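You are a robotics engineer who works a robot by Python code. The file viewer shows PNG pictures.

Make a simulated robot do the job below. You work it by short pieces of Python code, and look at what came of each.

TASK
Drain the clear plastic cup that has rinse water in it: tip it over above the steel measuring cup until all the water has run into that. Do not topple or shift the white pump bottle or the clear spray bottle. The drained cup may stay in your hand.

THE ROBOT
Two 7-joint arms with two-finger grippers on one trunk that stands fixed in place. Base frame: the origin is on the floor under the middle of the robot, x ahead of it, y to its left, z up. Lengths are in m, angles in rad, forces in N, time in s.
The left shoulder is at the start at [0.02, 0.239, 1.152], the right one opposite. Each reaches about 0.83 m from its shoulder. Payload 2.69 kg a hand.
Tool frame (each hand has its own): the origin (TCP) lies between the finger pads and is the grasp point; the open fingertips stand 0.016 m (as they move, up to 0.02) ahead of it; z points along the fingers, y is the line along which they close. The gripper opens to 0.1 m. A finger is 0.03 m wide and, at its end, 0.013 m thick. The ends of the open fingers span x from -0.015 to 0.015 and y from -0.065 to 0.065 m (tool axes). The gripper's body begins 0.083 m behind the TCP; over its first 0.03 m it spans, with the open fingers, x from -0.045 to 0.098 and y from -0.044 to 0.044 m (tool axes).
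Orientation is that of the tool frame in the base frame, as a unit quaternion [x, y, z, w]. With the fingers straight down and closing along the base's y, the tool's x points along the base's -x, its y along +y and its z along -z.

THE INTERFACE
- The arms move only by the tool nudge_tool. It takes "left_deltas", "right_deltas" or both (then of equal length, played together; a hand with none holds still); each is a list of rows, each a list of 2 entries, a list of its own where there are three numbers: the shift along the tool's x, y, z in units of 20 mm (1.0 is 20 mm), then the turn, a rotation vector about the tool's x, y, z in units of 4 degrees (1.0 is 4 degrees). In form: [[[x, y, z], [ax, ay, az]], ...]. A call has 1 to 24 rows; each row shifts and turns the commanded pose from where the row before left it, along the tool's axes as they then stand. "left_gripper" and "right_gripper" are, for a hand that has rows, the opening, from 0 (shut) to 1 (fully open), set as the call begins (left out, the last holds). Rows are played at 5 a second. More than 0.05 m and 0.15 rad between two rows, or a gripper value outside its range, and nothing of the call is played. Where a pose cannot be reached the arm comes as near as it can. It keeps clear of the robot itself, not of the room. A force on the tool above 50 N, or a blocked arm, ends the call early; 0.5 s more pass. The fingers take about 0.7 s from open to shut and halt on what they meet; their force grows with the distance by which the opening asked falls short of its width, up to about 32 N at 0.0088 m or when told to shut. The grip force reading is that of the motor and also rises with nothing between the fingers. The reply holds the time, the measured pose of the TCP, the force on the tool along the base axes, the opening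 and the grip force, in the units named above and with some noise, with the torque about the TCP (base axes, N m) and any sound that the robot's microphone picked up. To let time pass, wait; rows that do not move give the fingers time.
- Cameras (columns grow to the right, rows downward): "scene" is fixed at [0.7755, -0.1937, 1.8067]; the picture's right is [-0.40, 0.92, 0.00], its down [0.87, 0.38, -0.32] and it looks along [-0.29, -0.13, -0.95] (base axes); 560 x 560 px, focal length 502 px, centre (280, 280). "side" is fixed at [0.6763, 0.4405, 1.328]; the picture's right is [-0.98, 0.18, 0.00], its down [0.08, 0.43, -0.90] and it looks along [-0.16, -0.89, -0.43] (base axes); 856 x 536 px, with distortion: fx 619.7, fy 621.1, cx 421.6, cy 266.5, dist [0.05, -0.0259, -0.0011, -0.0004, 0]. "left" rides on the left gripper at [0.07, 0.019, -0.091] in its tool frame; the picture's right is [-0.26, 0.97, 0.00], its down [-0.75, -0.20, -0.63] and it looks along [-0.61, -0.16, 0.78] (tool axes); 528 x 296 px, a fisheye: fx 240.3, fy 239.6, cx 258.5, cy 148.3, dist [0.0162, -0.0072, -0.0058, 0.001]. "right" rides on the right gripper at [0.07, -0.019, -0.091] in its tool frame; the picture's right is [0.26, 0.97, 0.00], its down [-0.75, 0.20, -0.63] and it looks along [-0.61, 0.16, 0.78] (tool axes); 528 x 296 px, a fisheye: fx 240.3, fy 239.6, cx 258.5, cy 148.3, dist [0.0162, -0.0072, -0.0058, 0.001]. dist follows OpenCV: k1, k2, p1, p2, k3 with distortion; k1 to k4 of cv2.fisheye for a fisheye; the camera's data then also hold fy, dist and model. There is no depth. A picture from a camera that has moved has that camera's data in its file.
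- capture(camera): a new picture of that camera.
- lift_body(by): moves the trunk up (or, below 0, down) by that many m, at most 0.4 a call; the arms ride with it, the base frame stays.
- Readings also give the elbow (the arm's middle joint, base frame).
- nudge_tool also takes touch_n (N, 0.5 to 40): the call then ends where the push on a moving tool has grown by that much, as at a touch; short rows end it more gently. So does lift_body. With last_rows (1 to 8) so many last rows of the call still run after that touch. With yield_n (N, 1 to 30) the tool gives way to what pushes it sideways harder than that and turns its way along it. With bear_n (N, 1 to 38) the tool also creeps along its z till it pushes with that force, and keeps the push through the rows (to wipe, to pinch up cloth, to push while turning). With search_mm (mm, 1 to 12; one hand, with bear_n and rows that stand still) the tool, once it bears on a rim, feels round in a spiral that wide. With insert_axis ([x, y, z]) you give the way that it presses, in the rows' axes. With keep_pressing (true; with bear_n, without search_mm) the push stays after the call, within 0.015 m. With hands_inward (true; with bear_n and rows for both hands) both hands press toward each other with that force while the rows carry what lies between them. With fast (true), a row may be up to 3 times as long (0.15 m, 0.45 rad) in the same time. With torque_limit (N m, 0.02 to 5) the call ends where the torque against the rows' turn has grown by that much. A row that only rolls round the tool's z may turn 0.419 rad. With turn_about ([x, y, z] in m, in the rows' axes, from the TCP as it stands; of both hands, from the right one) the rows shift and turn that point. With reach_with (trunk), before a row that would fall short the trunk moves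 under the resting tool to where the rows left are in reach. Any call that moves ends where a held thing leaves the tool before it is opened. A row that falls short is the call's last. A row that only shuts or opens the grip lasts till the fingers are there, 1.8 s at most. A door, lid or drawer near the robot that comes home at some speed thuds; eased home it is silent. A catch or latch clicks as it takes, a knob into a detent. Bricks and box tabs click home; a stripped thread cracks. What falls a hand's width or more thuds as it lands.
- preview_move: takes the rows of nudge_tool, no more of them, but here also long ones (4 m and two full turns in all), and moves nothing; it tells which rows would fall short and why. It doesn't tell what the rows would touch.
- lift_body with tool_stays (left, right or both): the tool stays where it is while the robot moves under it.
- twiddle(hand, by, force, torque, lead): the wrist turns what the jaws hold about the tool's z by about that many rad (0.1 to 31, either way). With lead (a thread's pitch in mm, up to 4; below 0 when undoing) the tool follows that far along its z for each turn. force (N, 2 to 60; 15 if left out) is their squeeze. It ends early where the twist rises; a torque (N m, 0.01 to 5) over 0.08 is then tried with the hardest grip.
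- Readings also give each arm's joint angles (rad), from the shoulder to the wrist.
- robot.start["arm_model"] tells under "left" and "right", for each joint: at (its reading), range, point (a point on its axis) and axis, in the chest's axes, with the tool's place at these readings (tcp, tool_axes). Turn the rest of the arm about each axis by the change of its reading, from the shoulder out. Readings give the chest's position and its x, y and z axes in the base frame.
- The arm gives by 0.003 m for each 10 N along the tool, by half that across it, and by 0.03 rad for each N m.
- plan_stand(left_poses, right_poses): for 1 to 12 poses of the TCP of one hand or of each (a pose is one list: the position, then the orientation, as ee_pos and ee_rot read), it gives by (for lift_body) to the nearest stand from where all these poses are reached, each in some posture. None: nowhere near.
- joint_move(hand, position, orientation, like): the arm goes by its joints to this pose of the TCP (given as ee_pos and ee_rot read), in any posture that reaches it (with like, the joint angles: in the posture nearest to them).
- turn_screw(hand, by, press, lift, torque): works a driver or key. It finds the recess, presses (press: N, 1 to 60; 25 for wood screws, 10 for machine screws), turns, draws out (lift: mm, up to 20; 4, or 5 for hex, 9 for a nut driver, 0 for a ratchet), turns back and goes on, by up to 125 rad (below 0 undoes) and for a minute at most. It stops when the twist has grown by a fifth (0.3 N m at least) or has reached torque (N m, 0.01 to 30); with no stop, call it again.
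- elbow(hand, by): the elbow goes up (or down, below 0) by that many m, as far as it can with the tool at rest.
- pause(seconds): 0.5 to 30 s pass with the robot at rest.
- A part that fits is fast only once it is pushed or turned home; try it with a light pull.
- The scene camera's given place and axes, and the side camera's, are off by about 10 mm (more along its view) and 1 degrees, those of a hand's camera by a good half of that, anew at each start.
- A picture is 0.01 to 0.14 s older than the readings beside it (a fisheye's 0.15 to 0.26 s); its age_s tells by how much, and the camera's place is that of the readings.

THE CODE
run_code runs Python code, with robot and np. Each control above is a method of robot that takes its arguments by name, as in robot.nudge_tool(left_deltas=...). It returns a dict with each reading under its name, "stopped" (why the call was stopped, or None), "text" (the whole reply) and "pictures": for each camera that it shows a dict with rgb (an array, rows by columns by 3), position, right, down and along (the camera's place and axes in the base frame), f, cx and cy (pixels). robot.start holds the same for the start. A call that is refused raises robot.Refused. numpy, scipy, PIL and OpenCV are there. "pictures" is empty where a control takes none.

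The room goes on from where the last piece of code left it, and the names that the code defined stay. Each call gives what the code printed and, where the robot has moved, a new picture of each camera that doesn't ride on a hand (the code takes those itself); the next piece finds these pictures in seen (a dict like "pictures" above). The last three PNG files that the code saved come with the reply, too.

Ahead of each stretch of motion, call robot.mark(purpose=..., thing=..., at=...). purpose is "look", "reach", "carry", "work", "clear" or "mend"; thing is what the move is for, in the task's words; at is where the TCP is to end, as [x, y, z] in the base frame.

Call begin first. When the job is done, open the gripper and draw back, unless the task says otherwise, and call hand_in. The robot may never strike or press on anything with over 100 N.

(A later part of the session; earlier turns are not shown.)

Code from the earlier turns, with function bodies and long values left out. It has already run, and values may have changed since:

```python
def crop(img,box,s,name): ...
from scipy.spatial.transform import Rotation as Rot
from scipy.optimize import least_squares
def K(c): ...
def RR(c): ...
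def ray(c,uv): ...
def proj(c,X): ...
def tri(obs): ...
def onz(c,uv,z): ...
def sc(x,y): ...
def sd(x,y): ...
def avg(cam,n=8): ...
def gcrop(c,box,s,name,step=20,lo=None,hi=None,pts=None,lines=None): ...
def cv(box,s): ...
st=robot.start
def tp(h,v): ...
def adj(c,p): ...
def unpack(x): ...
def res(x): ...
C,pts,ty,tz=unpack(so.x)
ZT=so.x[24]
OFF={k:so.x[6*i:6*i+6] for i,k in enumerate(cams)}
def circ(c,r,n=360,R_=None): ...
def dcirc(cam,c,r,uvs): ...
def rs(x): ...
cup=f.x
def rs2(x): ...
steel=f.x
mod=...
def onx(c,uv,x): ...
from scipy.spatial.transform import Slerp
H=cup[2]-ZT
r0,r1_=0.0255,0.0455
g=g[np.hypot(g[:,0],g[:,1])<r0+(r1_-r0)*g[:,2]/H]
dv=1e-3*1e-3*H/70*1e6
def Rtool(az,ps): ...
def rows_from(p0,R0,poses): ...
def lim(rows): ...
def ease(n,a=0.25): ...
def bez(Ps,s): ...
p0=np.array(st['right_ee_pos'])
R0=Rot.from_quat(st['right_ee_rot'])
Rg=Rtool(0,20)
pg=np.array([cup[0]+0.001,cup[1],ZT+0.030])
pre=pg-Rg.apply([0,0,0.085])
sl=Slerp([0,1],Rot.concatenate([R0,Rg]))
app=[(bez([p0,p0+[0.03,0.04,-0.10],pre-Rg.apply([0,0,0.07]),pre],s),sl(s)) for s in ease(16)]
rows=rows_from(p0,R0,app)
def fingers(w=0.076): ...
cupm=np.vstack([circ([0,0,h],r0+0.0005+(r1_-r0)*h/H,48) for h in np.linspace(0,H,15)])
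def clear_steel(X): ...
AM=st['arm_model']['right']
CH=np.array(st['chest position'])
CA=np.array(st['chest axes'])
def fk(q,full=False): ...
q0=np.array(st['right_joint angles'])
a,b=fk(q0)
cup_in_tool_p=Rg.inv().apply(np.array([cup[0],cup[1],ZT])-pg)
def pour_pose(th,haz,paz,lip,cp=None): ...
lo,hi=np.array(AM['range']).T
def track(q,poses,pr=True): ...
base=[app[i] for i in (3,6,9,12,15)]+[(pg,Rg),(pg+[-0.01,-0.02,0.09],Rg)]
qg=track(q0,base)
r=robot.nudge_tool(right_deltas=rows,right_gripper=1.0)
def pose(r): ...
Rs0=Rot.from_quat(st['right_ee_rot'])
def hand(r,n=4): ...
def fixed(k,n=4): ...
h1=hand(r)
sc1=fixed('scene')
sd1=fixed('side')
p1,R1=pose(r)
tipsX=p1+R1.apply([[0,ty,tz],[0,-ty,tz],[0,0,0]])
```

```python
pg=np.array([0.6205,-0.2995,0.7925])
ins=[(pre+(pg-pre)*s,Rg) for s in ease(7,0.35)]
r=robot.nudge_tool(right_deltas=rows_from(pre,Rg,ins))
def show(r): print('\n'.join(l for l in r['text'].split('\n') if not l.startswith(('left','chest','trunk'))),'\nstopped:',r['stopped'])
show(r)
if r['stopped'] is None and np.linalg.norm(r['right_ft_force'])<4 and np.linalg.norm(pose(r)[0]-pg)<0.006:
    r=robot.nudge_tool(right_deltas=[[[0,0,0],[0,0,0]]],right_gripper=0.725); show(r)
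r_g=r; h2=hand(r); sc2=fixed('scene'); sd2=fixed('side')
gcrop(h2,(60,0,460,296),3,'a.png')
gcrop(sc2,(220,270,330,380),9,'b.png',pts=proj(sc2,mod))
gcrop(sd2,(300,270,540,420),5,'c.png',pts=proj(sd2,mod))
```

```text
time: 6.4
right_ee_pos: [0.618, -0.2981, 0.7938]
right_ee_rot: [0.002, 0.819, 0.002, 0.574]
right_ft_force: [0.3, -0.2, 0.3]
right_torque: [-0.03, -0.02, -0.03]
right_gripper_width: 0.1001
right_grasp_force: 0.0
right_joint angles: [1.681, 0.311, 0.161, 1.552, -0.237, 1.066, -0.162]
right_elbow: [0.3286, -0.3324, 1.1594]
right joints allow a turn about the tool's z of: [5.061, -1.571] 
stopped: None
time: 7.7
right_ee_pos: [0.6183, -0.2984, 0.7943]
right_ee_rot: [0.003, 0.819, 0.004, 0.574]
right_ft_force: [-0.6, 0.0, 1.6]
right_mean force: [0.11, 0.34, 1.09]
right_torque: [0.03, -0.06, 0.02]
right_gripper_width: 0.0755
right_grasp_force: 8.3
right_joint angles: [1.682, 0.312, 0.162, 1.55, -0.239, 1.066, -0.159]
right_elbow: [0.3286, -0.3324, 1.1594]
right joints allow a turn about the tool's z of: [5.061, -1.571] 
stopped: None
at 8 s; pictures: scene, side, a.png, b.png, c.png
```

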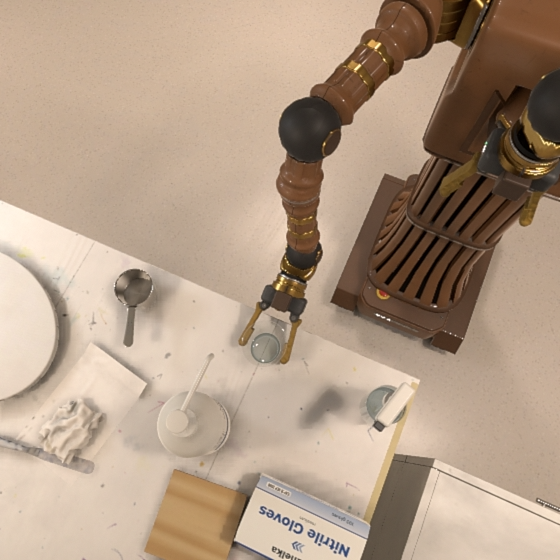

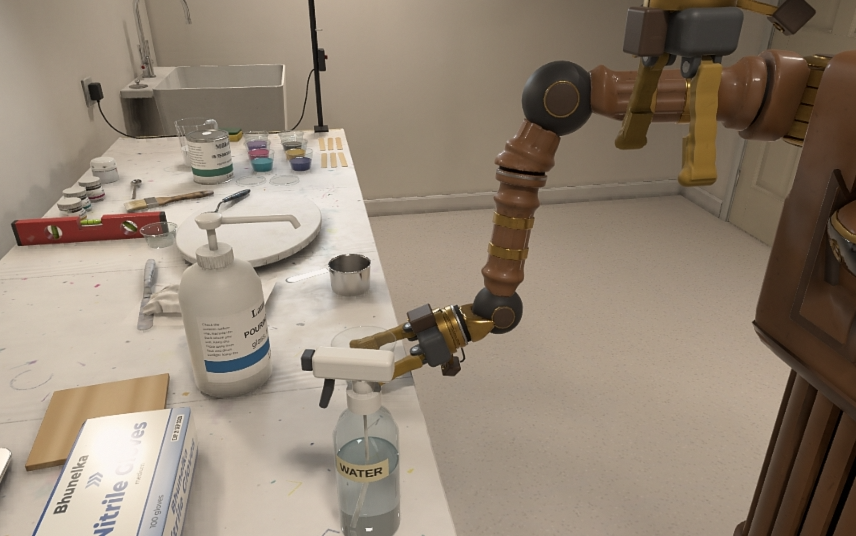

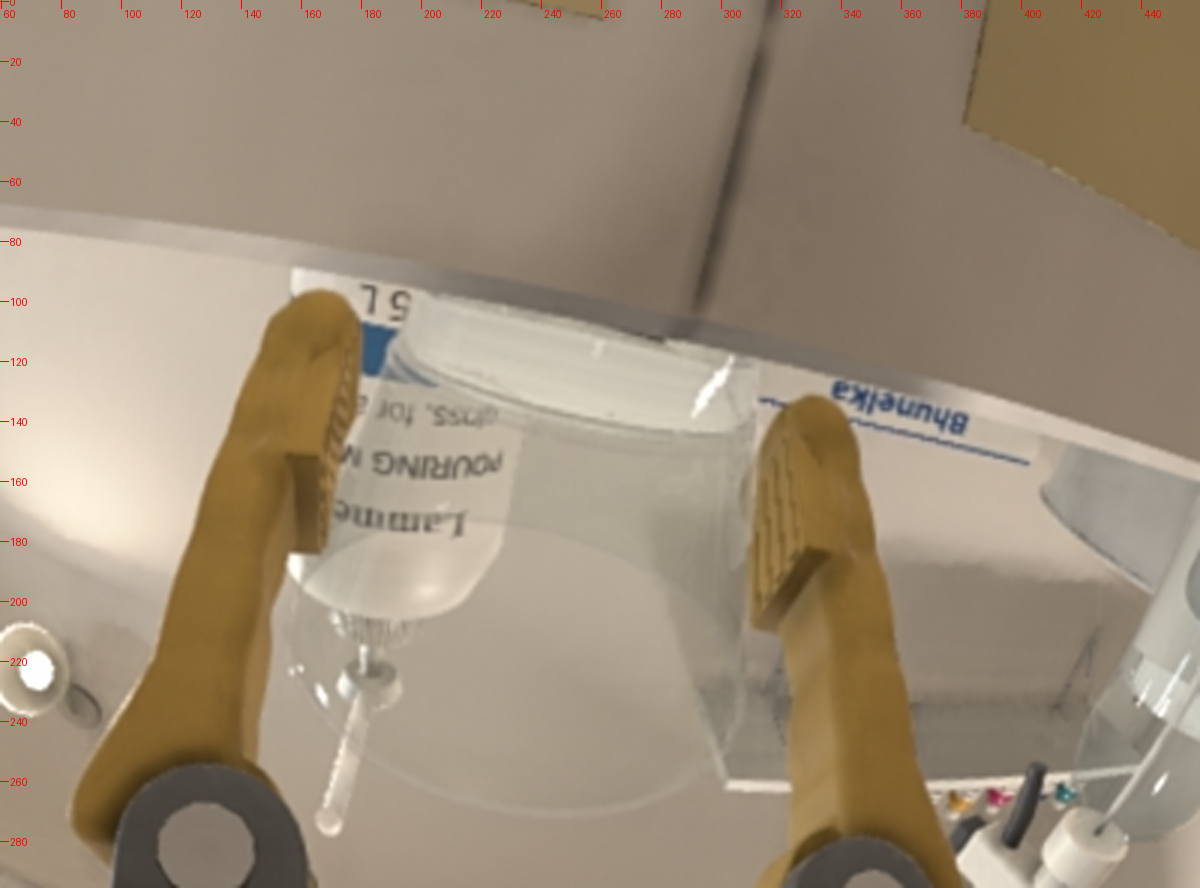

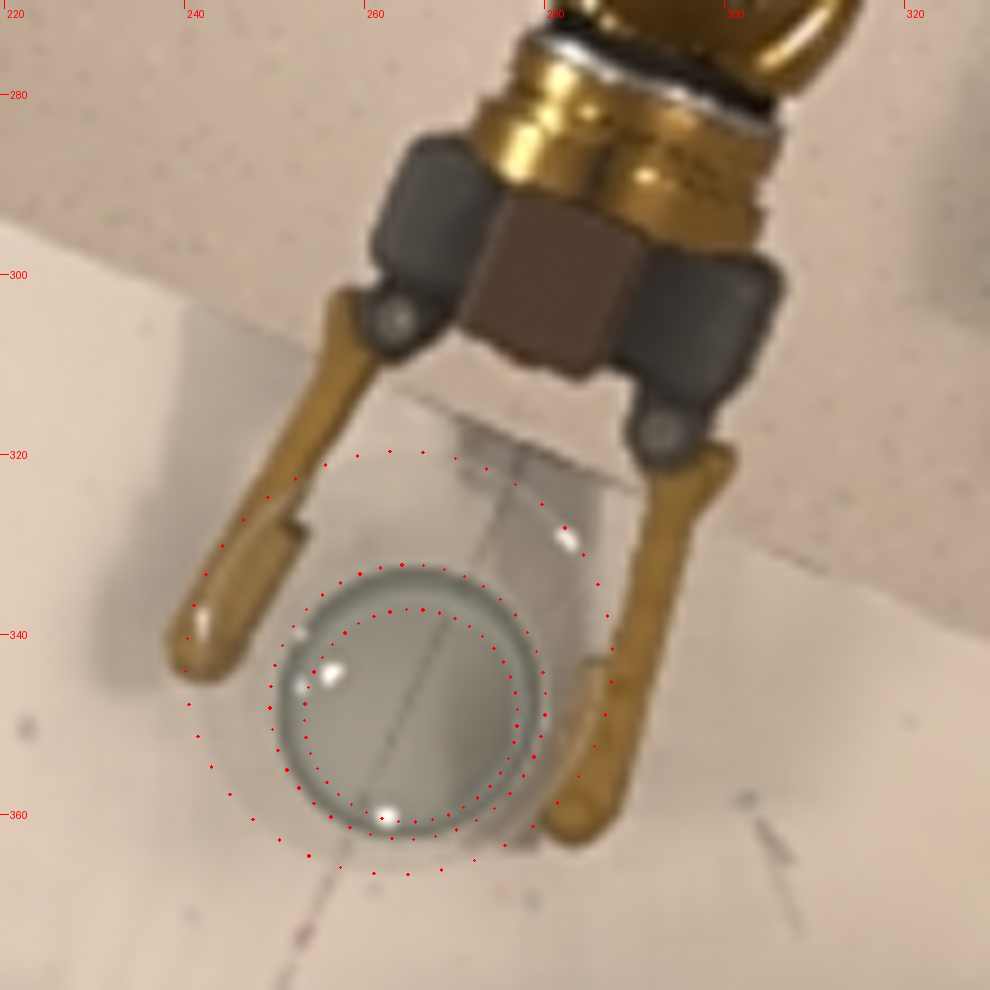

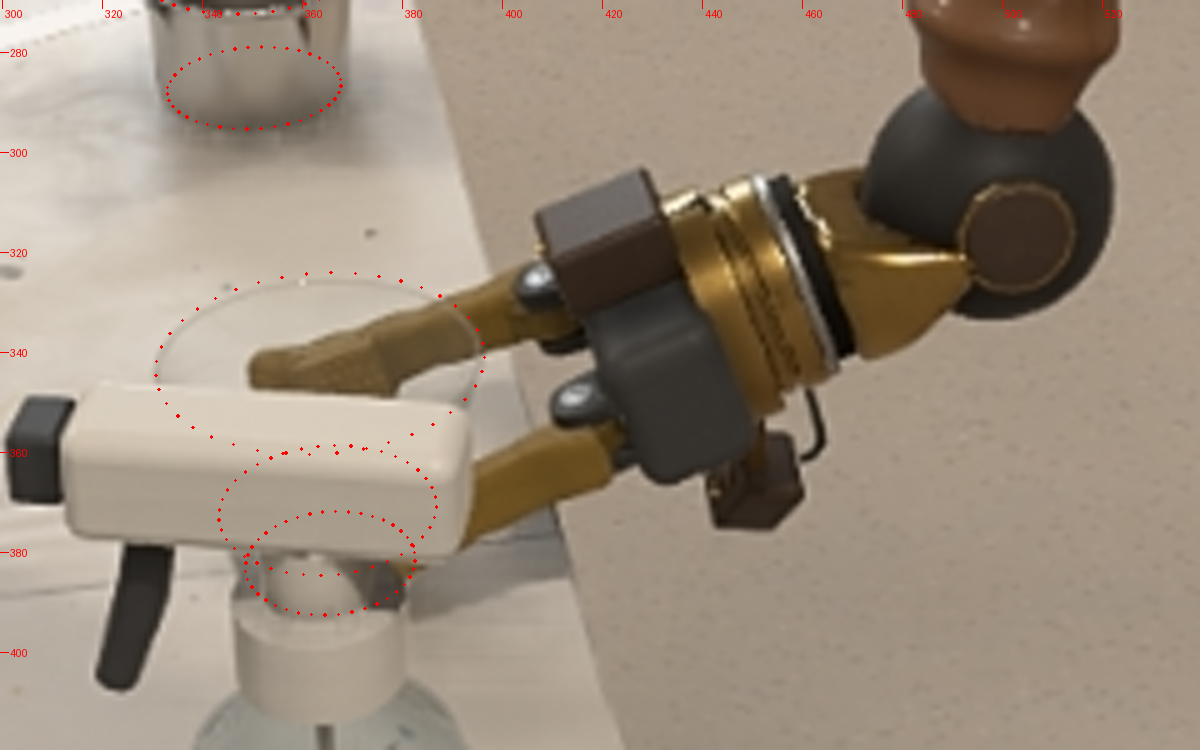

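```python
pG,RG=pose(r_g)
cp=Rg.inv().apply(np.array([0.0,0.0,ZT+0.001-pG[2]]))
HAZ,PAZ=-38,-110
pd=np.array([np.cos(np.radians(PAZ)),np.sin(np.radians(PAZ)),0])
SC=steel[:3]+[0,-0.001,0.001]
TH=[0,30,45,53,65,75,90,105,120]; HH=[.09,.068,.054,.046,.037,.031,.025,.02,.018]; BK=[.018,.016,.014,.013,.012,.011,.008,.004,.002]
def pp(th): return pour_pose(th,HAZ,PAZ,SC-pd*np.interp(th,TH,BK)+[0,0,np.interp(th,TH,HH)],cp)
cup_t=Rg.inv().apply(cupm)+cp; fing=fingers()
def clr(p,R_): return round(clear_steel(p+R_.apply(cup_t))*1000),round(clear_steel(p+R_.apply(fing))*1000)
for th in TH: print(th,pp(th)[0],clr(*pp(th)))
pE,RE=pp(30)
def sm(x): x=np.clip(x,0,1); return x*x*(3-2*x)
car=[]
for s in ease(18,0.3):
    az=HAZ*sm((s-0.1)/0.9); th=30*np.clip((s-0.45)/0.55,0,1)**1.6
    R_=pour_pose(th,az,az+PAZ-HAZ,[0,0,0],cp)[1]
    car.append((bez([pG,pG+[0,0,0.10],pE+[-0.02,0.11,0.012],pE],s),R_))
for p,R_ in car: print(np.round(p,3),clr(p,R_),np.round(p+R_.apply([.085,-.019,-.083]),3))
rows=rows_from(pG,RG,car); print(lim(rows))
print(robot.preview_move(right_deltas=rows_from(pG,RG,car[1::2]+[pp(t) for t in range(40,121,8)]))['text'])
```

```text
0 [ 0.6398 -0.5355  0.8652] (21, 32)
30 [ 0.6436 -0.5252  0.8714] (32, 14)
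45 [ 0.6431 -0.5265  0.873 ] (35, 11)
53 [ 0.6423 -0.5287  0.8732] (34, 11)
65 [ 0.6406 -0.5335  0.876 ] (33, 11)
75 [ 0.6384 -0.5394  0.879 ] (32, 11)
90 [ 0.6338 -0.5521  0.8845] (26, 13)
105 [ 0.6279 -0.5683  0.8878] (21, 15)
120 [ 0.6221 -0.5842  0.8905] (19, 21)
[ 0.618 -0.298  0.796] (211, 198) [ 0.511 -0.317  0.745]
[ 0.618 -0.299  0.803] (212, 198) [ 0.511 -0.318  0.751]
[ 0.618 -0.3    0.813] (212, 196) [ 0.511 -0.319  0.761]
[ 0.619 -0.303  0.825] (212, 193) [ 0.511 -0.322  0.774]
[ 0.619 -0.309  0.839] (209, 187) [ 0.512 -0.327  0.787]
[ 0.62  -0.32   0.852] (202, 178) [ 0.512 -0.333  0.801]
[ 0.621 -0.334  0.862] (192, 166) [ 0.512 -0.341  0.811]
[ 0.622 -0.351  0.87 ] (178, 151) [ 0.513 -0.349  0.818]
[ 0.623 -0.371  0.875] (160, 136) [ 0.515 -0.359  0.824]
[ 0.625 -0.392  0.878] (141, 117) [ 0.519 -0.369  0.827]
[ 0.628 -0.415  0.879] (121, 97) [ 0.524 -0.38   0.829]
[ 0.631 -0.439  0.879] (99, 76) [ 0.531 -0.393  0.831]
[ 0.634 -0.465  0.877] (77, 55) [ 0.538 -0.408  0.832]
[ 0.637 -0.486  0.875] (60, 37) [ 0.545 -0.422  0.832]
[ 0.64  -0.503  0.874] (47, 24) [ 0.55  -0.435  0.833]
[ 0.642 -0.515  0.872] (38, 17) [ 0.553 -0.444  0.834]
[ 0.643 -0.523  0.872] (34, 14) [ 0.555 -0.45   0.834]
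[ 0.644 -0.525  0.871] (32, 14) [ 0.556 -0.452  0.834]
(np.float64(0.025627363497231537), np.float64(0.10959304495475468))
every row is in reach
at 8 s; pictures: scene, side
```

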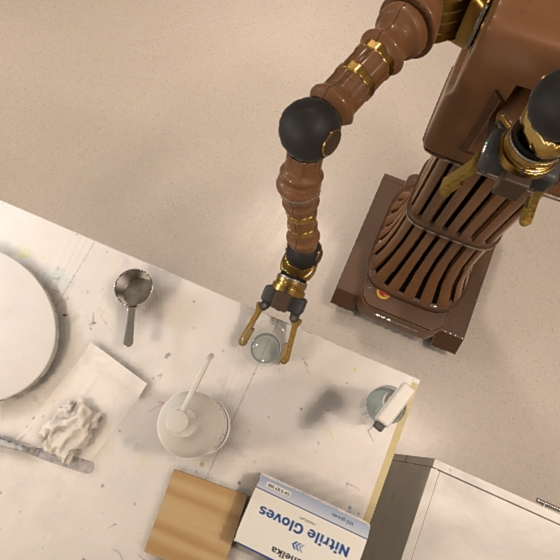

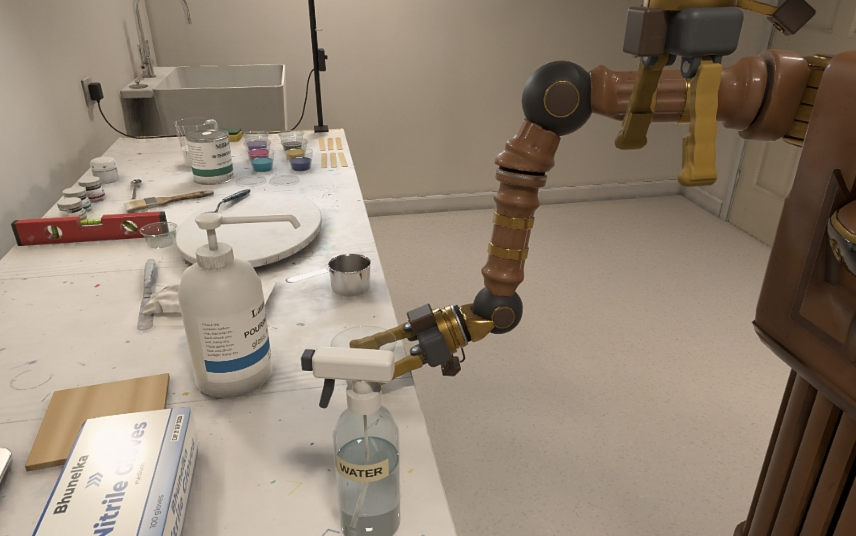

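```python
robot.mark(purpose='carry',thing='clear plastic cup with rinse water',at=pE.tolist())
r=robot.nudge_tool(right_deltas=rows); show(r)
r_c=r; h3=hand(r); sc3=fixed('scene'); sd3=fixed('side')
def cupmod(r):
    p,R_=pose(r); m=np.vstack([circ([0,0,H],0.046,40),circ([0,0,0],0.026,24)])
    return np.vstack([p+R_.apply(Rg.inv().apply(m)+cp),circ(steel[:3],steel[3],40)])
gcrop(h3,(0,0,460,296),3,'a.png')
gcrop(sc3,(90,230,220,360),8,'b.png',pts=proj(sc3,cupmod(r)))
gcrop(sd3,(270,190,450,320),7,'c.png',pts=proj(sd3,cupmod(r)))
print(pose(r)[0]-pE,np.degrees((pose(r)[1]*RE.inv()).as_rotvec()))
```

```text
time: 11.7
right_ee_pos: [0.6433, -0.5253, 0.8726]
right_ee_rot: [0.402, 0.746, 0.03, 0.53]
right_ft_force: [0.7, 0.1, -0.1]
right_torque: [0.0, -0.01, -0.01]
right_gripper_width: 0.0755
right_grasp_force: 8.3
right_joint angles: [1.868, 0.709, 0.262, 1.358, 0.054, 0.637, 0.037]
right_elbow: [0.267, -0.4437, 1.2024]
right joints allow a turn about the tool's z of: [4.538, -6.283] 
stopped: None
[-0.0003 -0.0001  0.0012] [-0.4966 -0.1217  0.26  ]
at 12 s; pictures: scene, side, a.png, b.png, c.png
```

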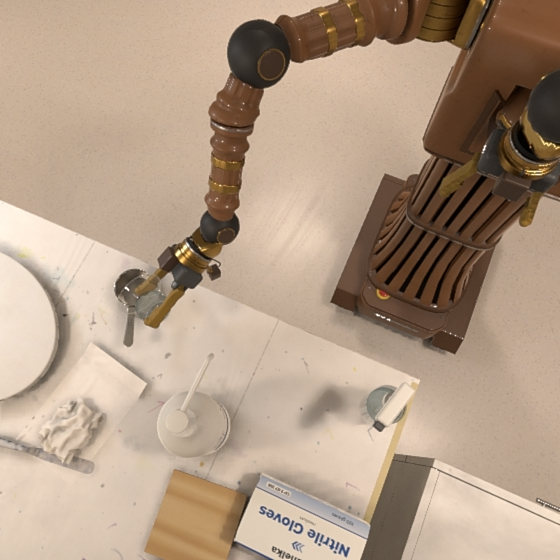

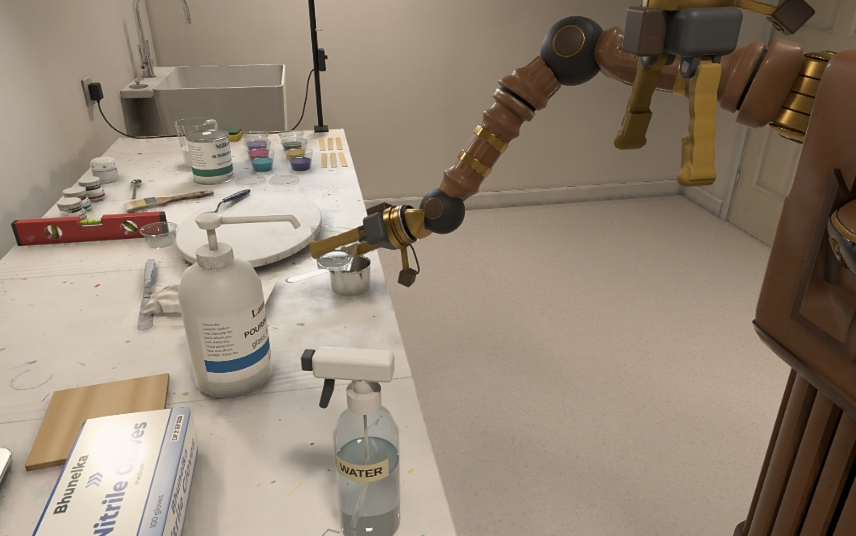

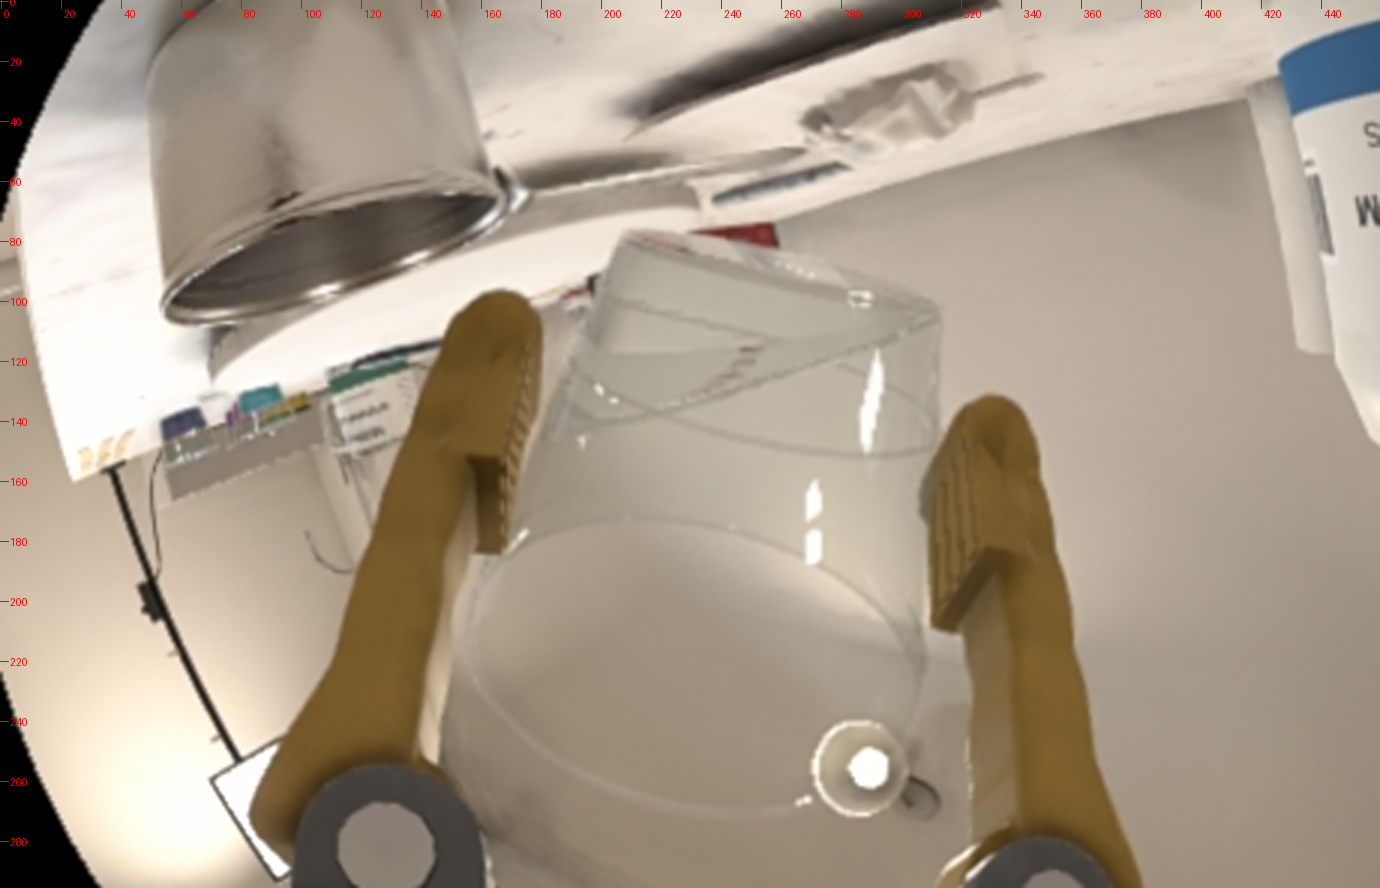

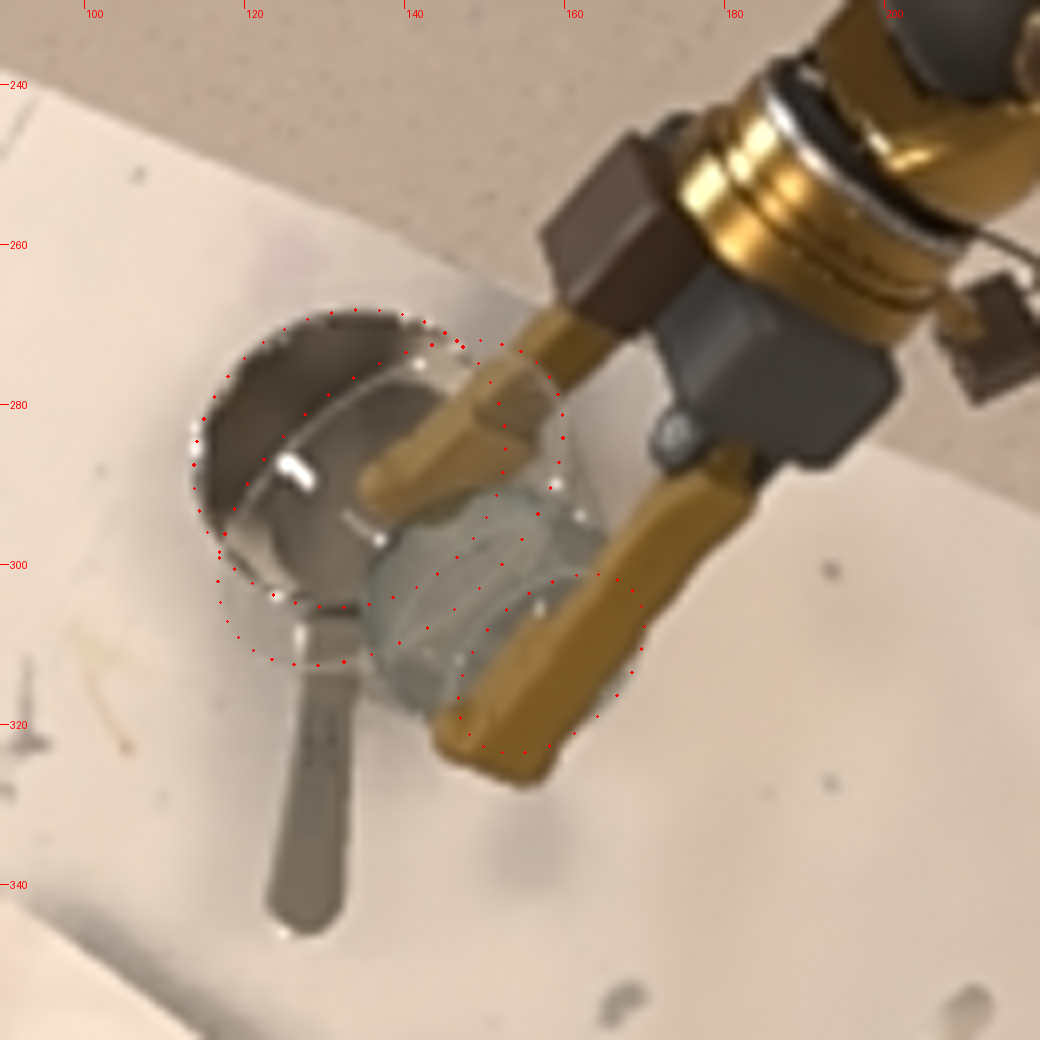

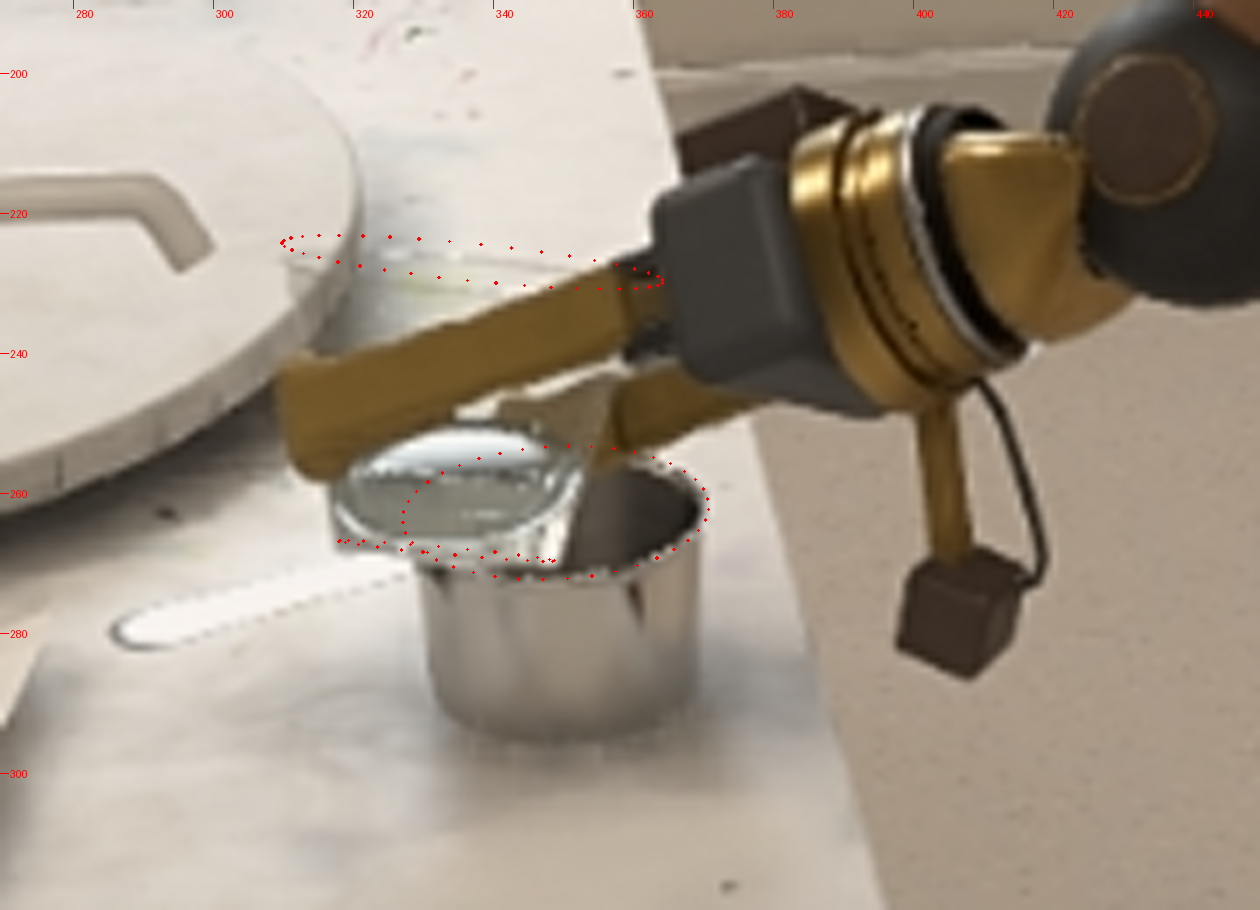

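```python
hh=cv((0,0),3)
su=[hh(161,309),hh(200,325),hh(300,312),hh(420,272),hh(506,205),hh(450,182),hh(330,197),hh(220,250)]
f=least_squares(lambda x:dcirc(h3,x,steel[3],su),steel[:3],diff_step=1e-4); print('steel by hand cam',f.x,f.x-steel[:3],np.round(f.fun,1))
p3,R3=pose(r_c); Rc=R3*Rg.inv()
def ell(x,h,a,b,n=720):
    t=np.linspace(0,2*np.pi,n,endpoint=False)
    return p3+R3.apply(cp)+Rc.apply(np.c_[a*np.cos(t),b*np.sin(t),h+0*t]+x)
def dcur(cam,X,uvs):
    pp_=proj(cam,X); out=[]; n=len(X)
    for uv in uvs:
        i=np.linalg.norm(pp_-uv,axis=1).argmin(); t=pp_[(i+1)%n]-pp_[i-1]; nn=np.array([t[1],-t[0]]); out.append((np.array(uv)-pp_[i])@nn/np.linalg.norm(nn))
    return out
ru=[hh(466,640),hh(520,548),hh(640,519),hh(780,541),hh(880,603),hh(921,680),hh(740,815),hh(600,785),hh(505,715)]
s3=cv((90,230),8); ru2=[s3(221,570),s3(275,455),s3(350,390),s3(480,340),s3(563,420),s3(310,668),s3(240,635)]
f2=least_squares(lambda x:dcur(h3,ell(x[:3],H,x[3],x[4]),ru)+dcur(sc3,ell(x[5:8],H,x[3],x[4]),ru2)+list((x[5:8]-x[:3])/0.004),[.001,.001,.001,.047,.044,.001,.001,.001],x_scale=.01)
print(f2.x,np.round(f2.fun,1))
gcrop(h3,(0,0,460,296),3,'a.png',pts=proj(h3,cupmod(r_c)))
```

```text
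steel by hand cam [ 0.6168 -0.5986  0.8138] [-0.0011 -0.004   0.0013] [ 1.1 -0.8 -2.7 -2.7  1.6 -1.1 -2.7  0.2]
[ 0.0011 -0.0008 -0.0005  0.0465  0.0434  0.0001 -0.0006 -0.001 ] [ 0.8 -1.3 -0.7  1.4  1.1 -0.9 -0.4  0.3 -0.   0.3 -0.1 -0.  -0.7  0.4 -0.9  0.3 -0.3  0.1 -0.1]
at 12 s; pictures: a.png
```

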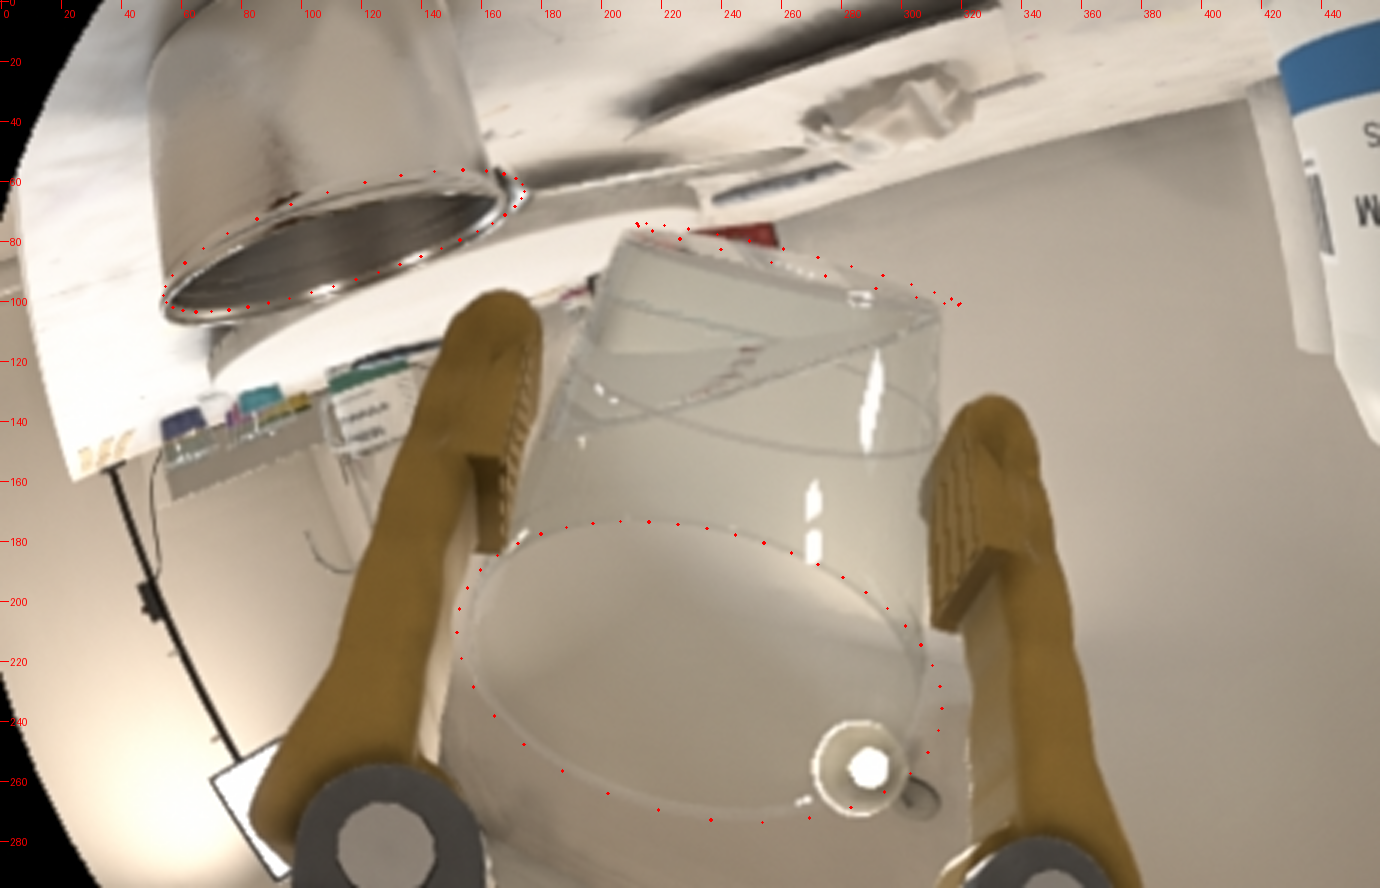

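```python
steps=[2.5,4.5,5,4.5,3.5]+[2.5]*10+[3.5,5,6,7,7,6.5,5,3.5,1.5]
ths=30+np.cumsum(steps); print(len(ths),ths)
pour=[]
for th in ths:
    p,R_=pp(th); pour.append((p+pd*0.002*min(1,(th-30)/15),R_))
rows=rows_from(pE,RE,pour); print(lim(rows))
pv=robot.preview_move(right_deltas=rows)['text']; print(pv)
assert 'every row is in reach' in pv
robot.mark(purpose='work',thing='pour the rinse water from the clear plastic cup into the steel measuring cup',at=pour[-1][0].tolist())
r=robot.nudge_tool(right_deltas=rows); show(r)
if r['stopped'] is None:
    r=robot.pause(seconds=2.0); show(r)
r_p=r; h4=hand(r); sc4=fixed('scene'); sd4=fixed('side')
gcrop(h4,(0,0,460,296),3,'a.png')
gcrop(sc4,(80,210,220,360),7,'b.png')
gcrop(sd4,(270,180,450,320),7,'c.png')
```

```text
24 [ 32.5  37.   42.   46.5  50.   52.5  55.   57.5  60.   62.5  65.   67.5  70.   72.5  75.   78.5  83.5  89.5  96.5 103.5 110.  115.  118.5 120. ]
(np.float64(0.008310338696952708), np.float64(0.12217304763960328))
every row is in reach
time: 17.1
right_ee_pos: [0.6218, -0.5856, 0.8911]
right_ee_rot: [0.628, 0.382, 0.616, 0.284]
right_ft_force: [0.7, -0.6, 0.3]
right_torque: [0.01, 0.01, 0.01]
right_gripper_width: 0.0755
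right_grasp_force: 8.3
right_joint angles: [1.171, 1.115, 1.283, 0.911, -1.941, 0.654, 2.684]
right_elbow: [0.1712, -0.5166, 1.08]
right joints allow a turn about the tool's z of: [0.175, -6.109] 
stopped: None
time: 19.1
right_ee_pos: [0.6217, -0.5858, 0.8908]
right_ee_rot: [0.629, 0.381, 0.615, 0.285]
right_ft_force: [-0.4, 0.1, -0.5]
right_mean force: [-0.15, -0.06, 0.03]
right_torque: [-0.02, -0.01, 0.02]
right_gripper_width: 0.0755
right_grasp_force: 8.3
right_joint angles: [1.169, 1.115, 1.283, 0.911, -1.941, 0.653, 2.683]
right_elbow: [0.1712, -0.5166, 1.08] 
stopped: None
at 19 s; pictures: scene, side, a.png, b.png, c.png
```

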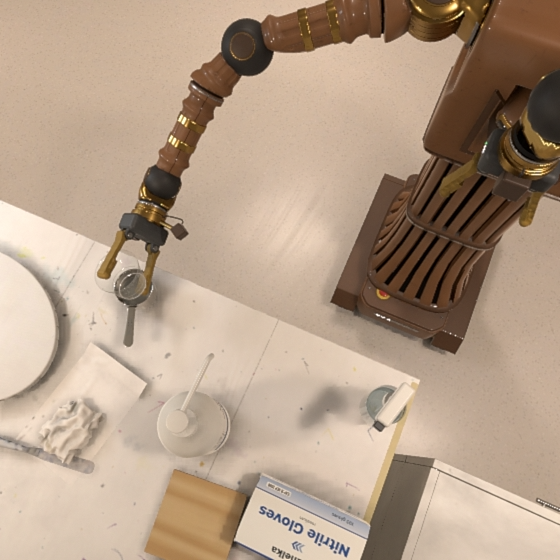

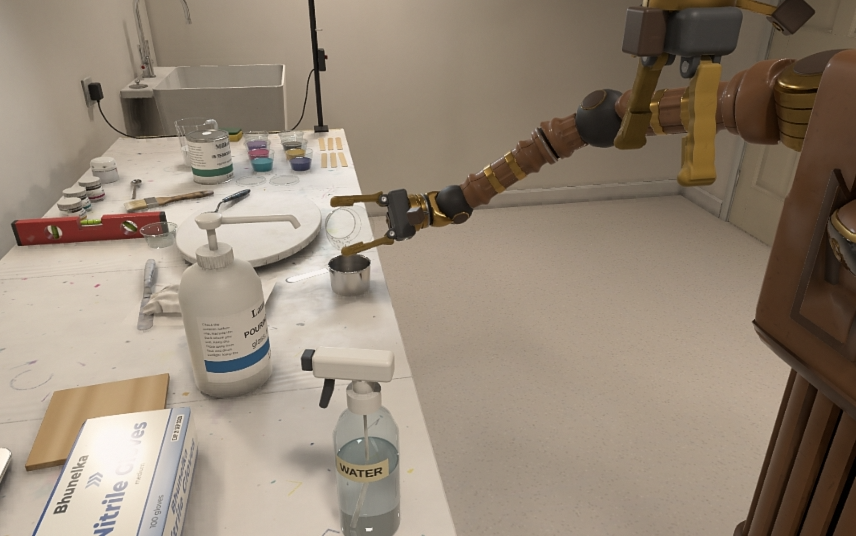

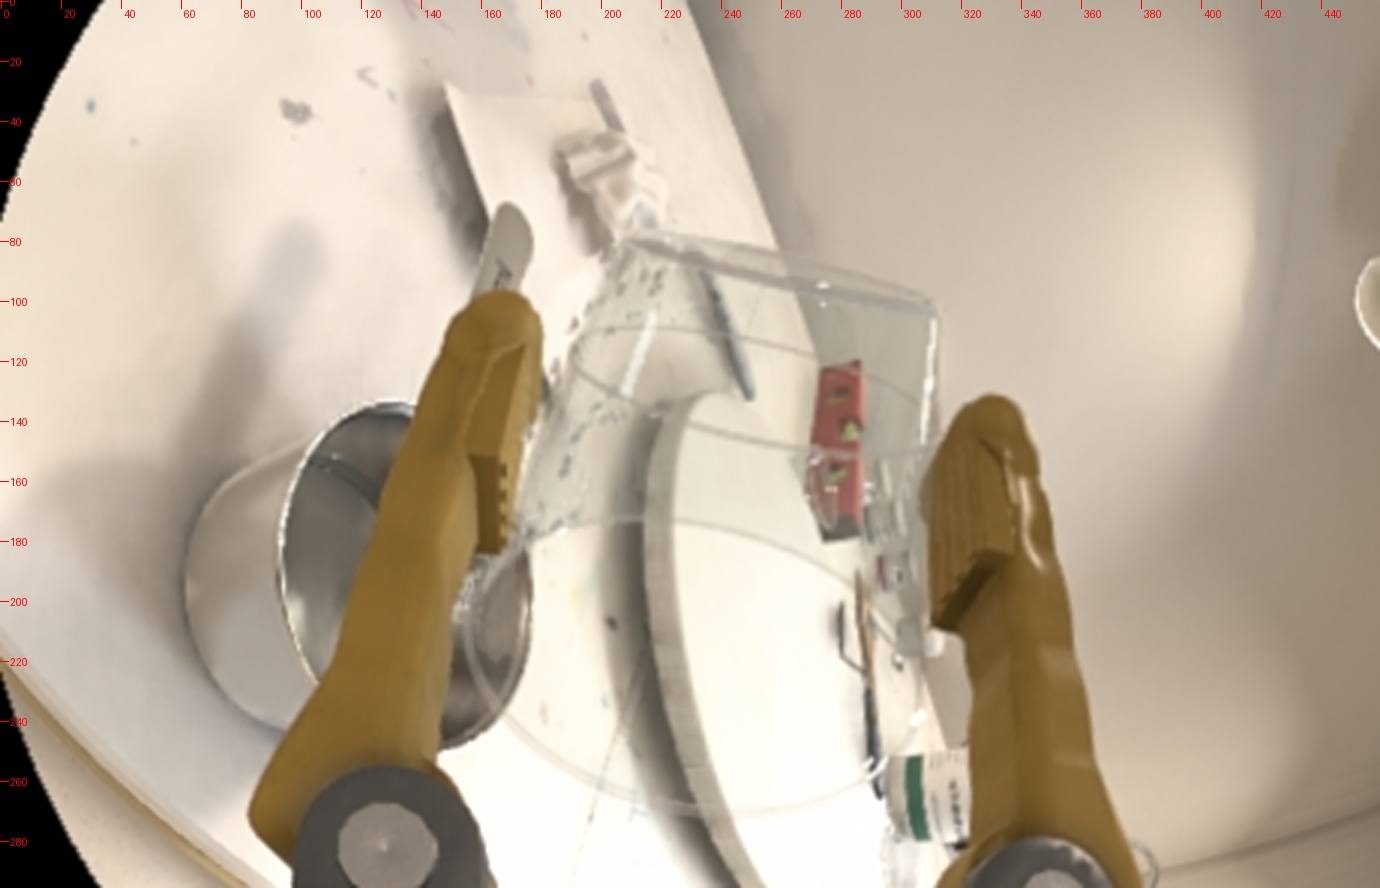

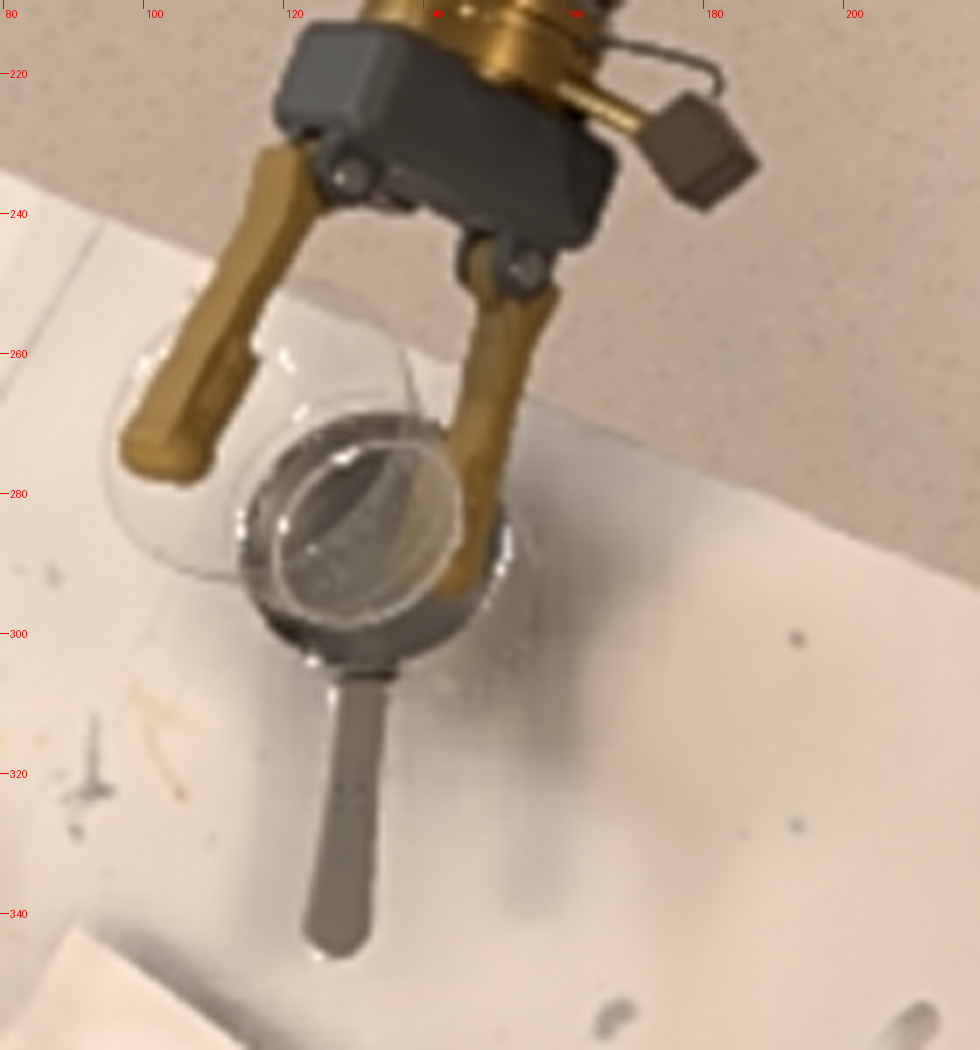

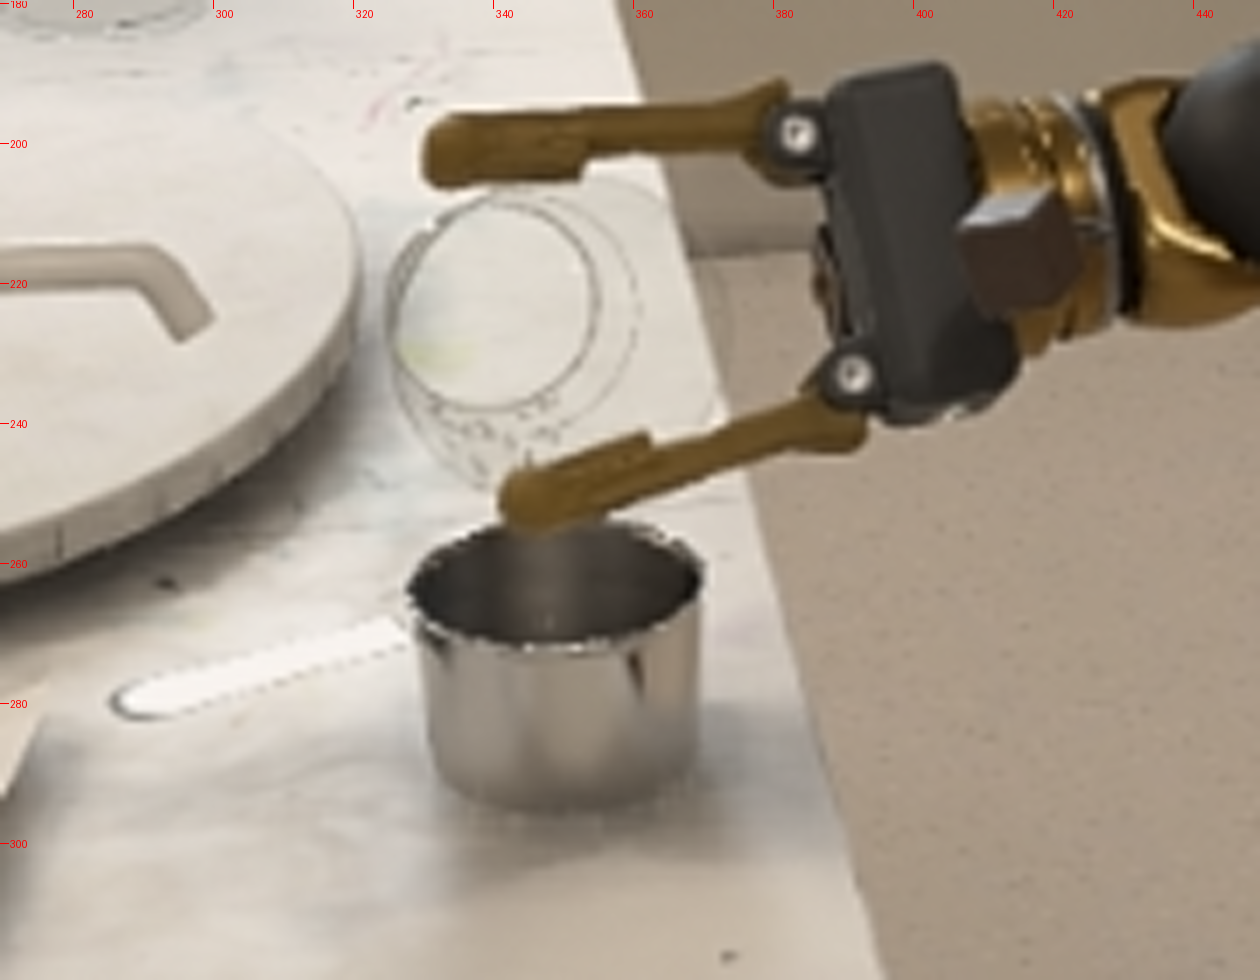

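```python
r=robot.pause(seconds=2.0)
h5=hand(r)
gcrop(h4,(130,60,270,230),6,'a.png',lo=100,hi=255); gcrop(h5,(130,60,270,230),6,'b.png',lo=100,hi=255)
```

```text
at 21 s; pictures: scene, side, a.png, b.png
```

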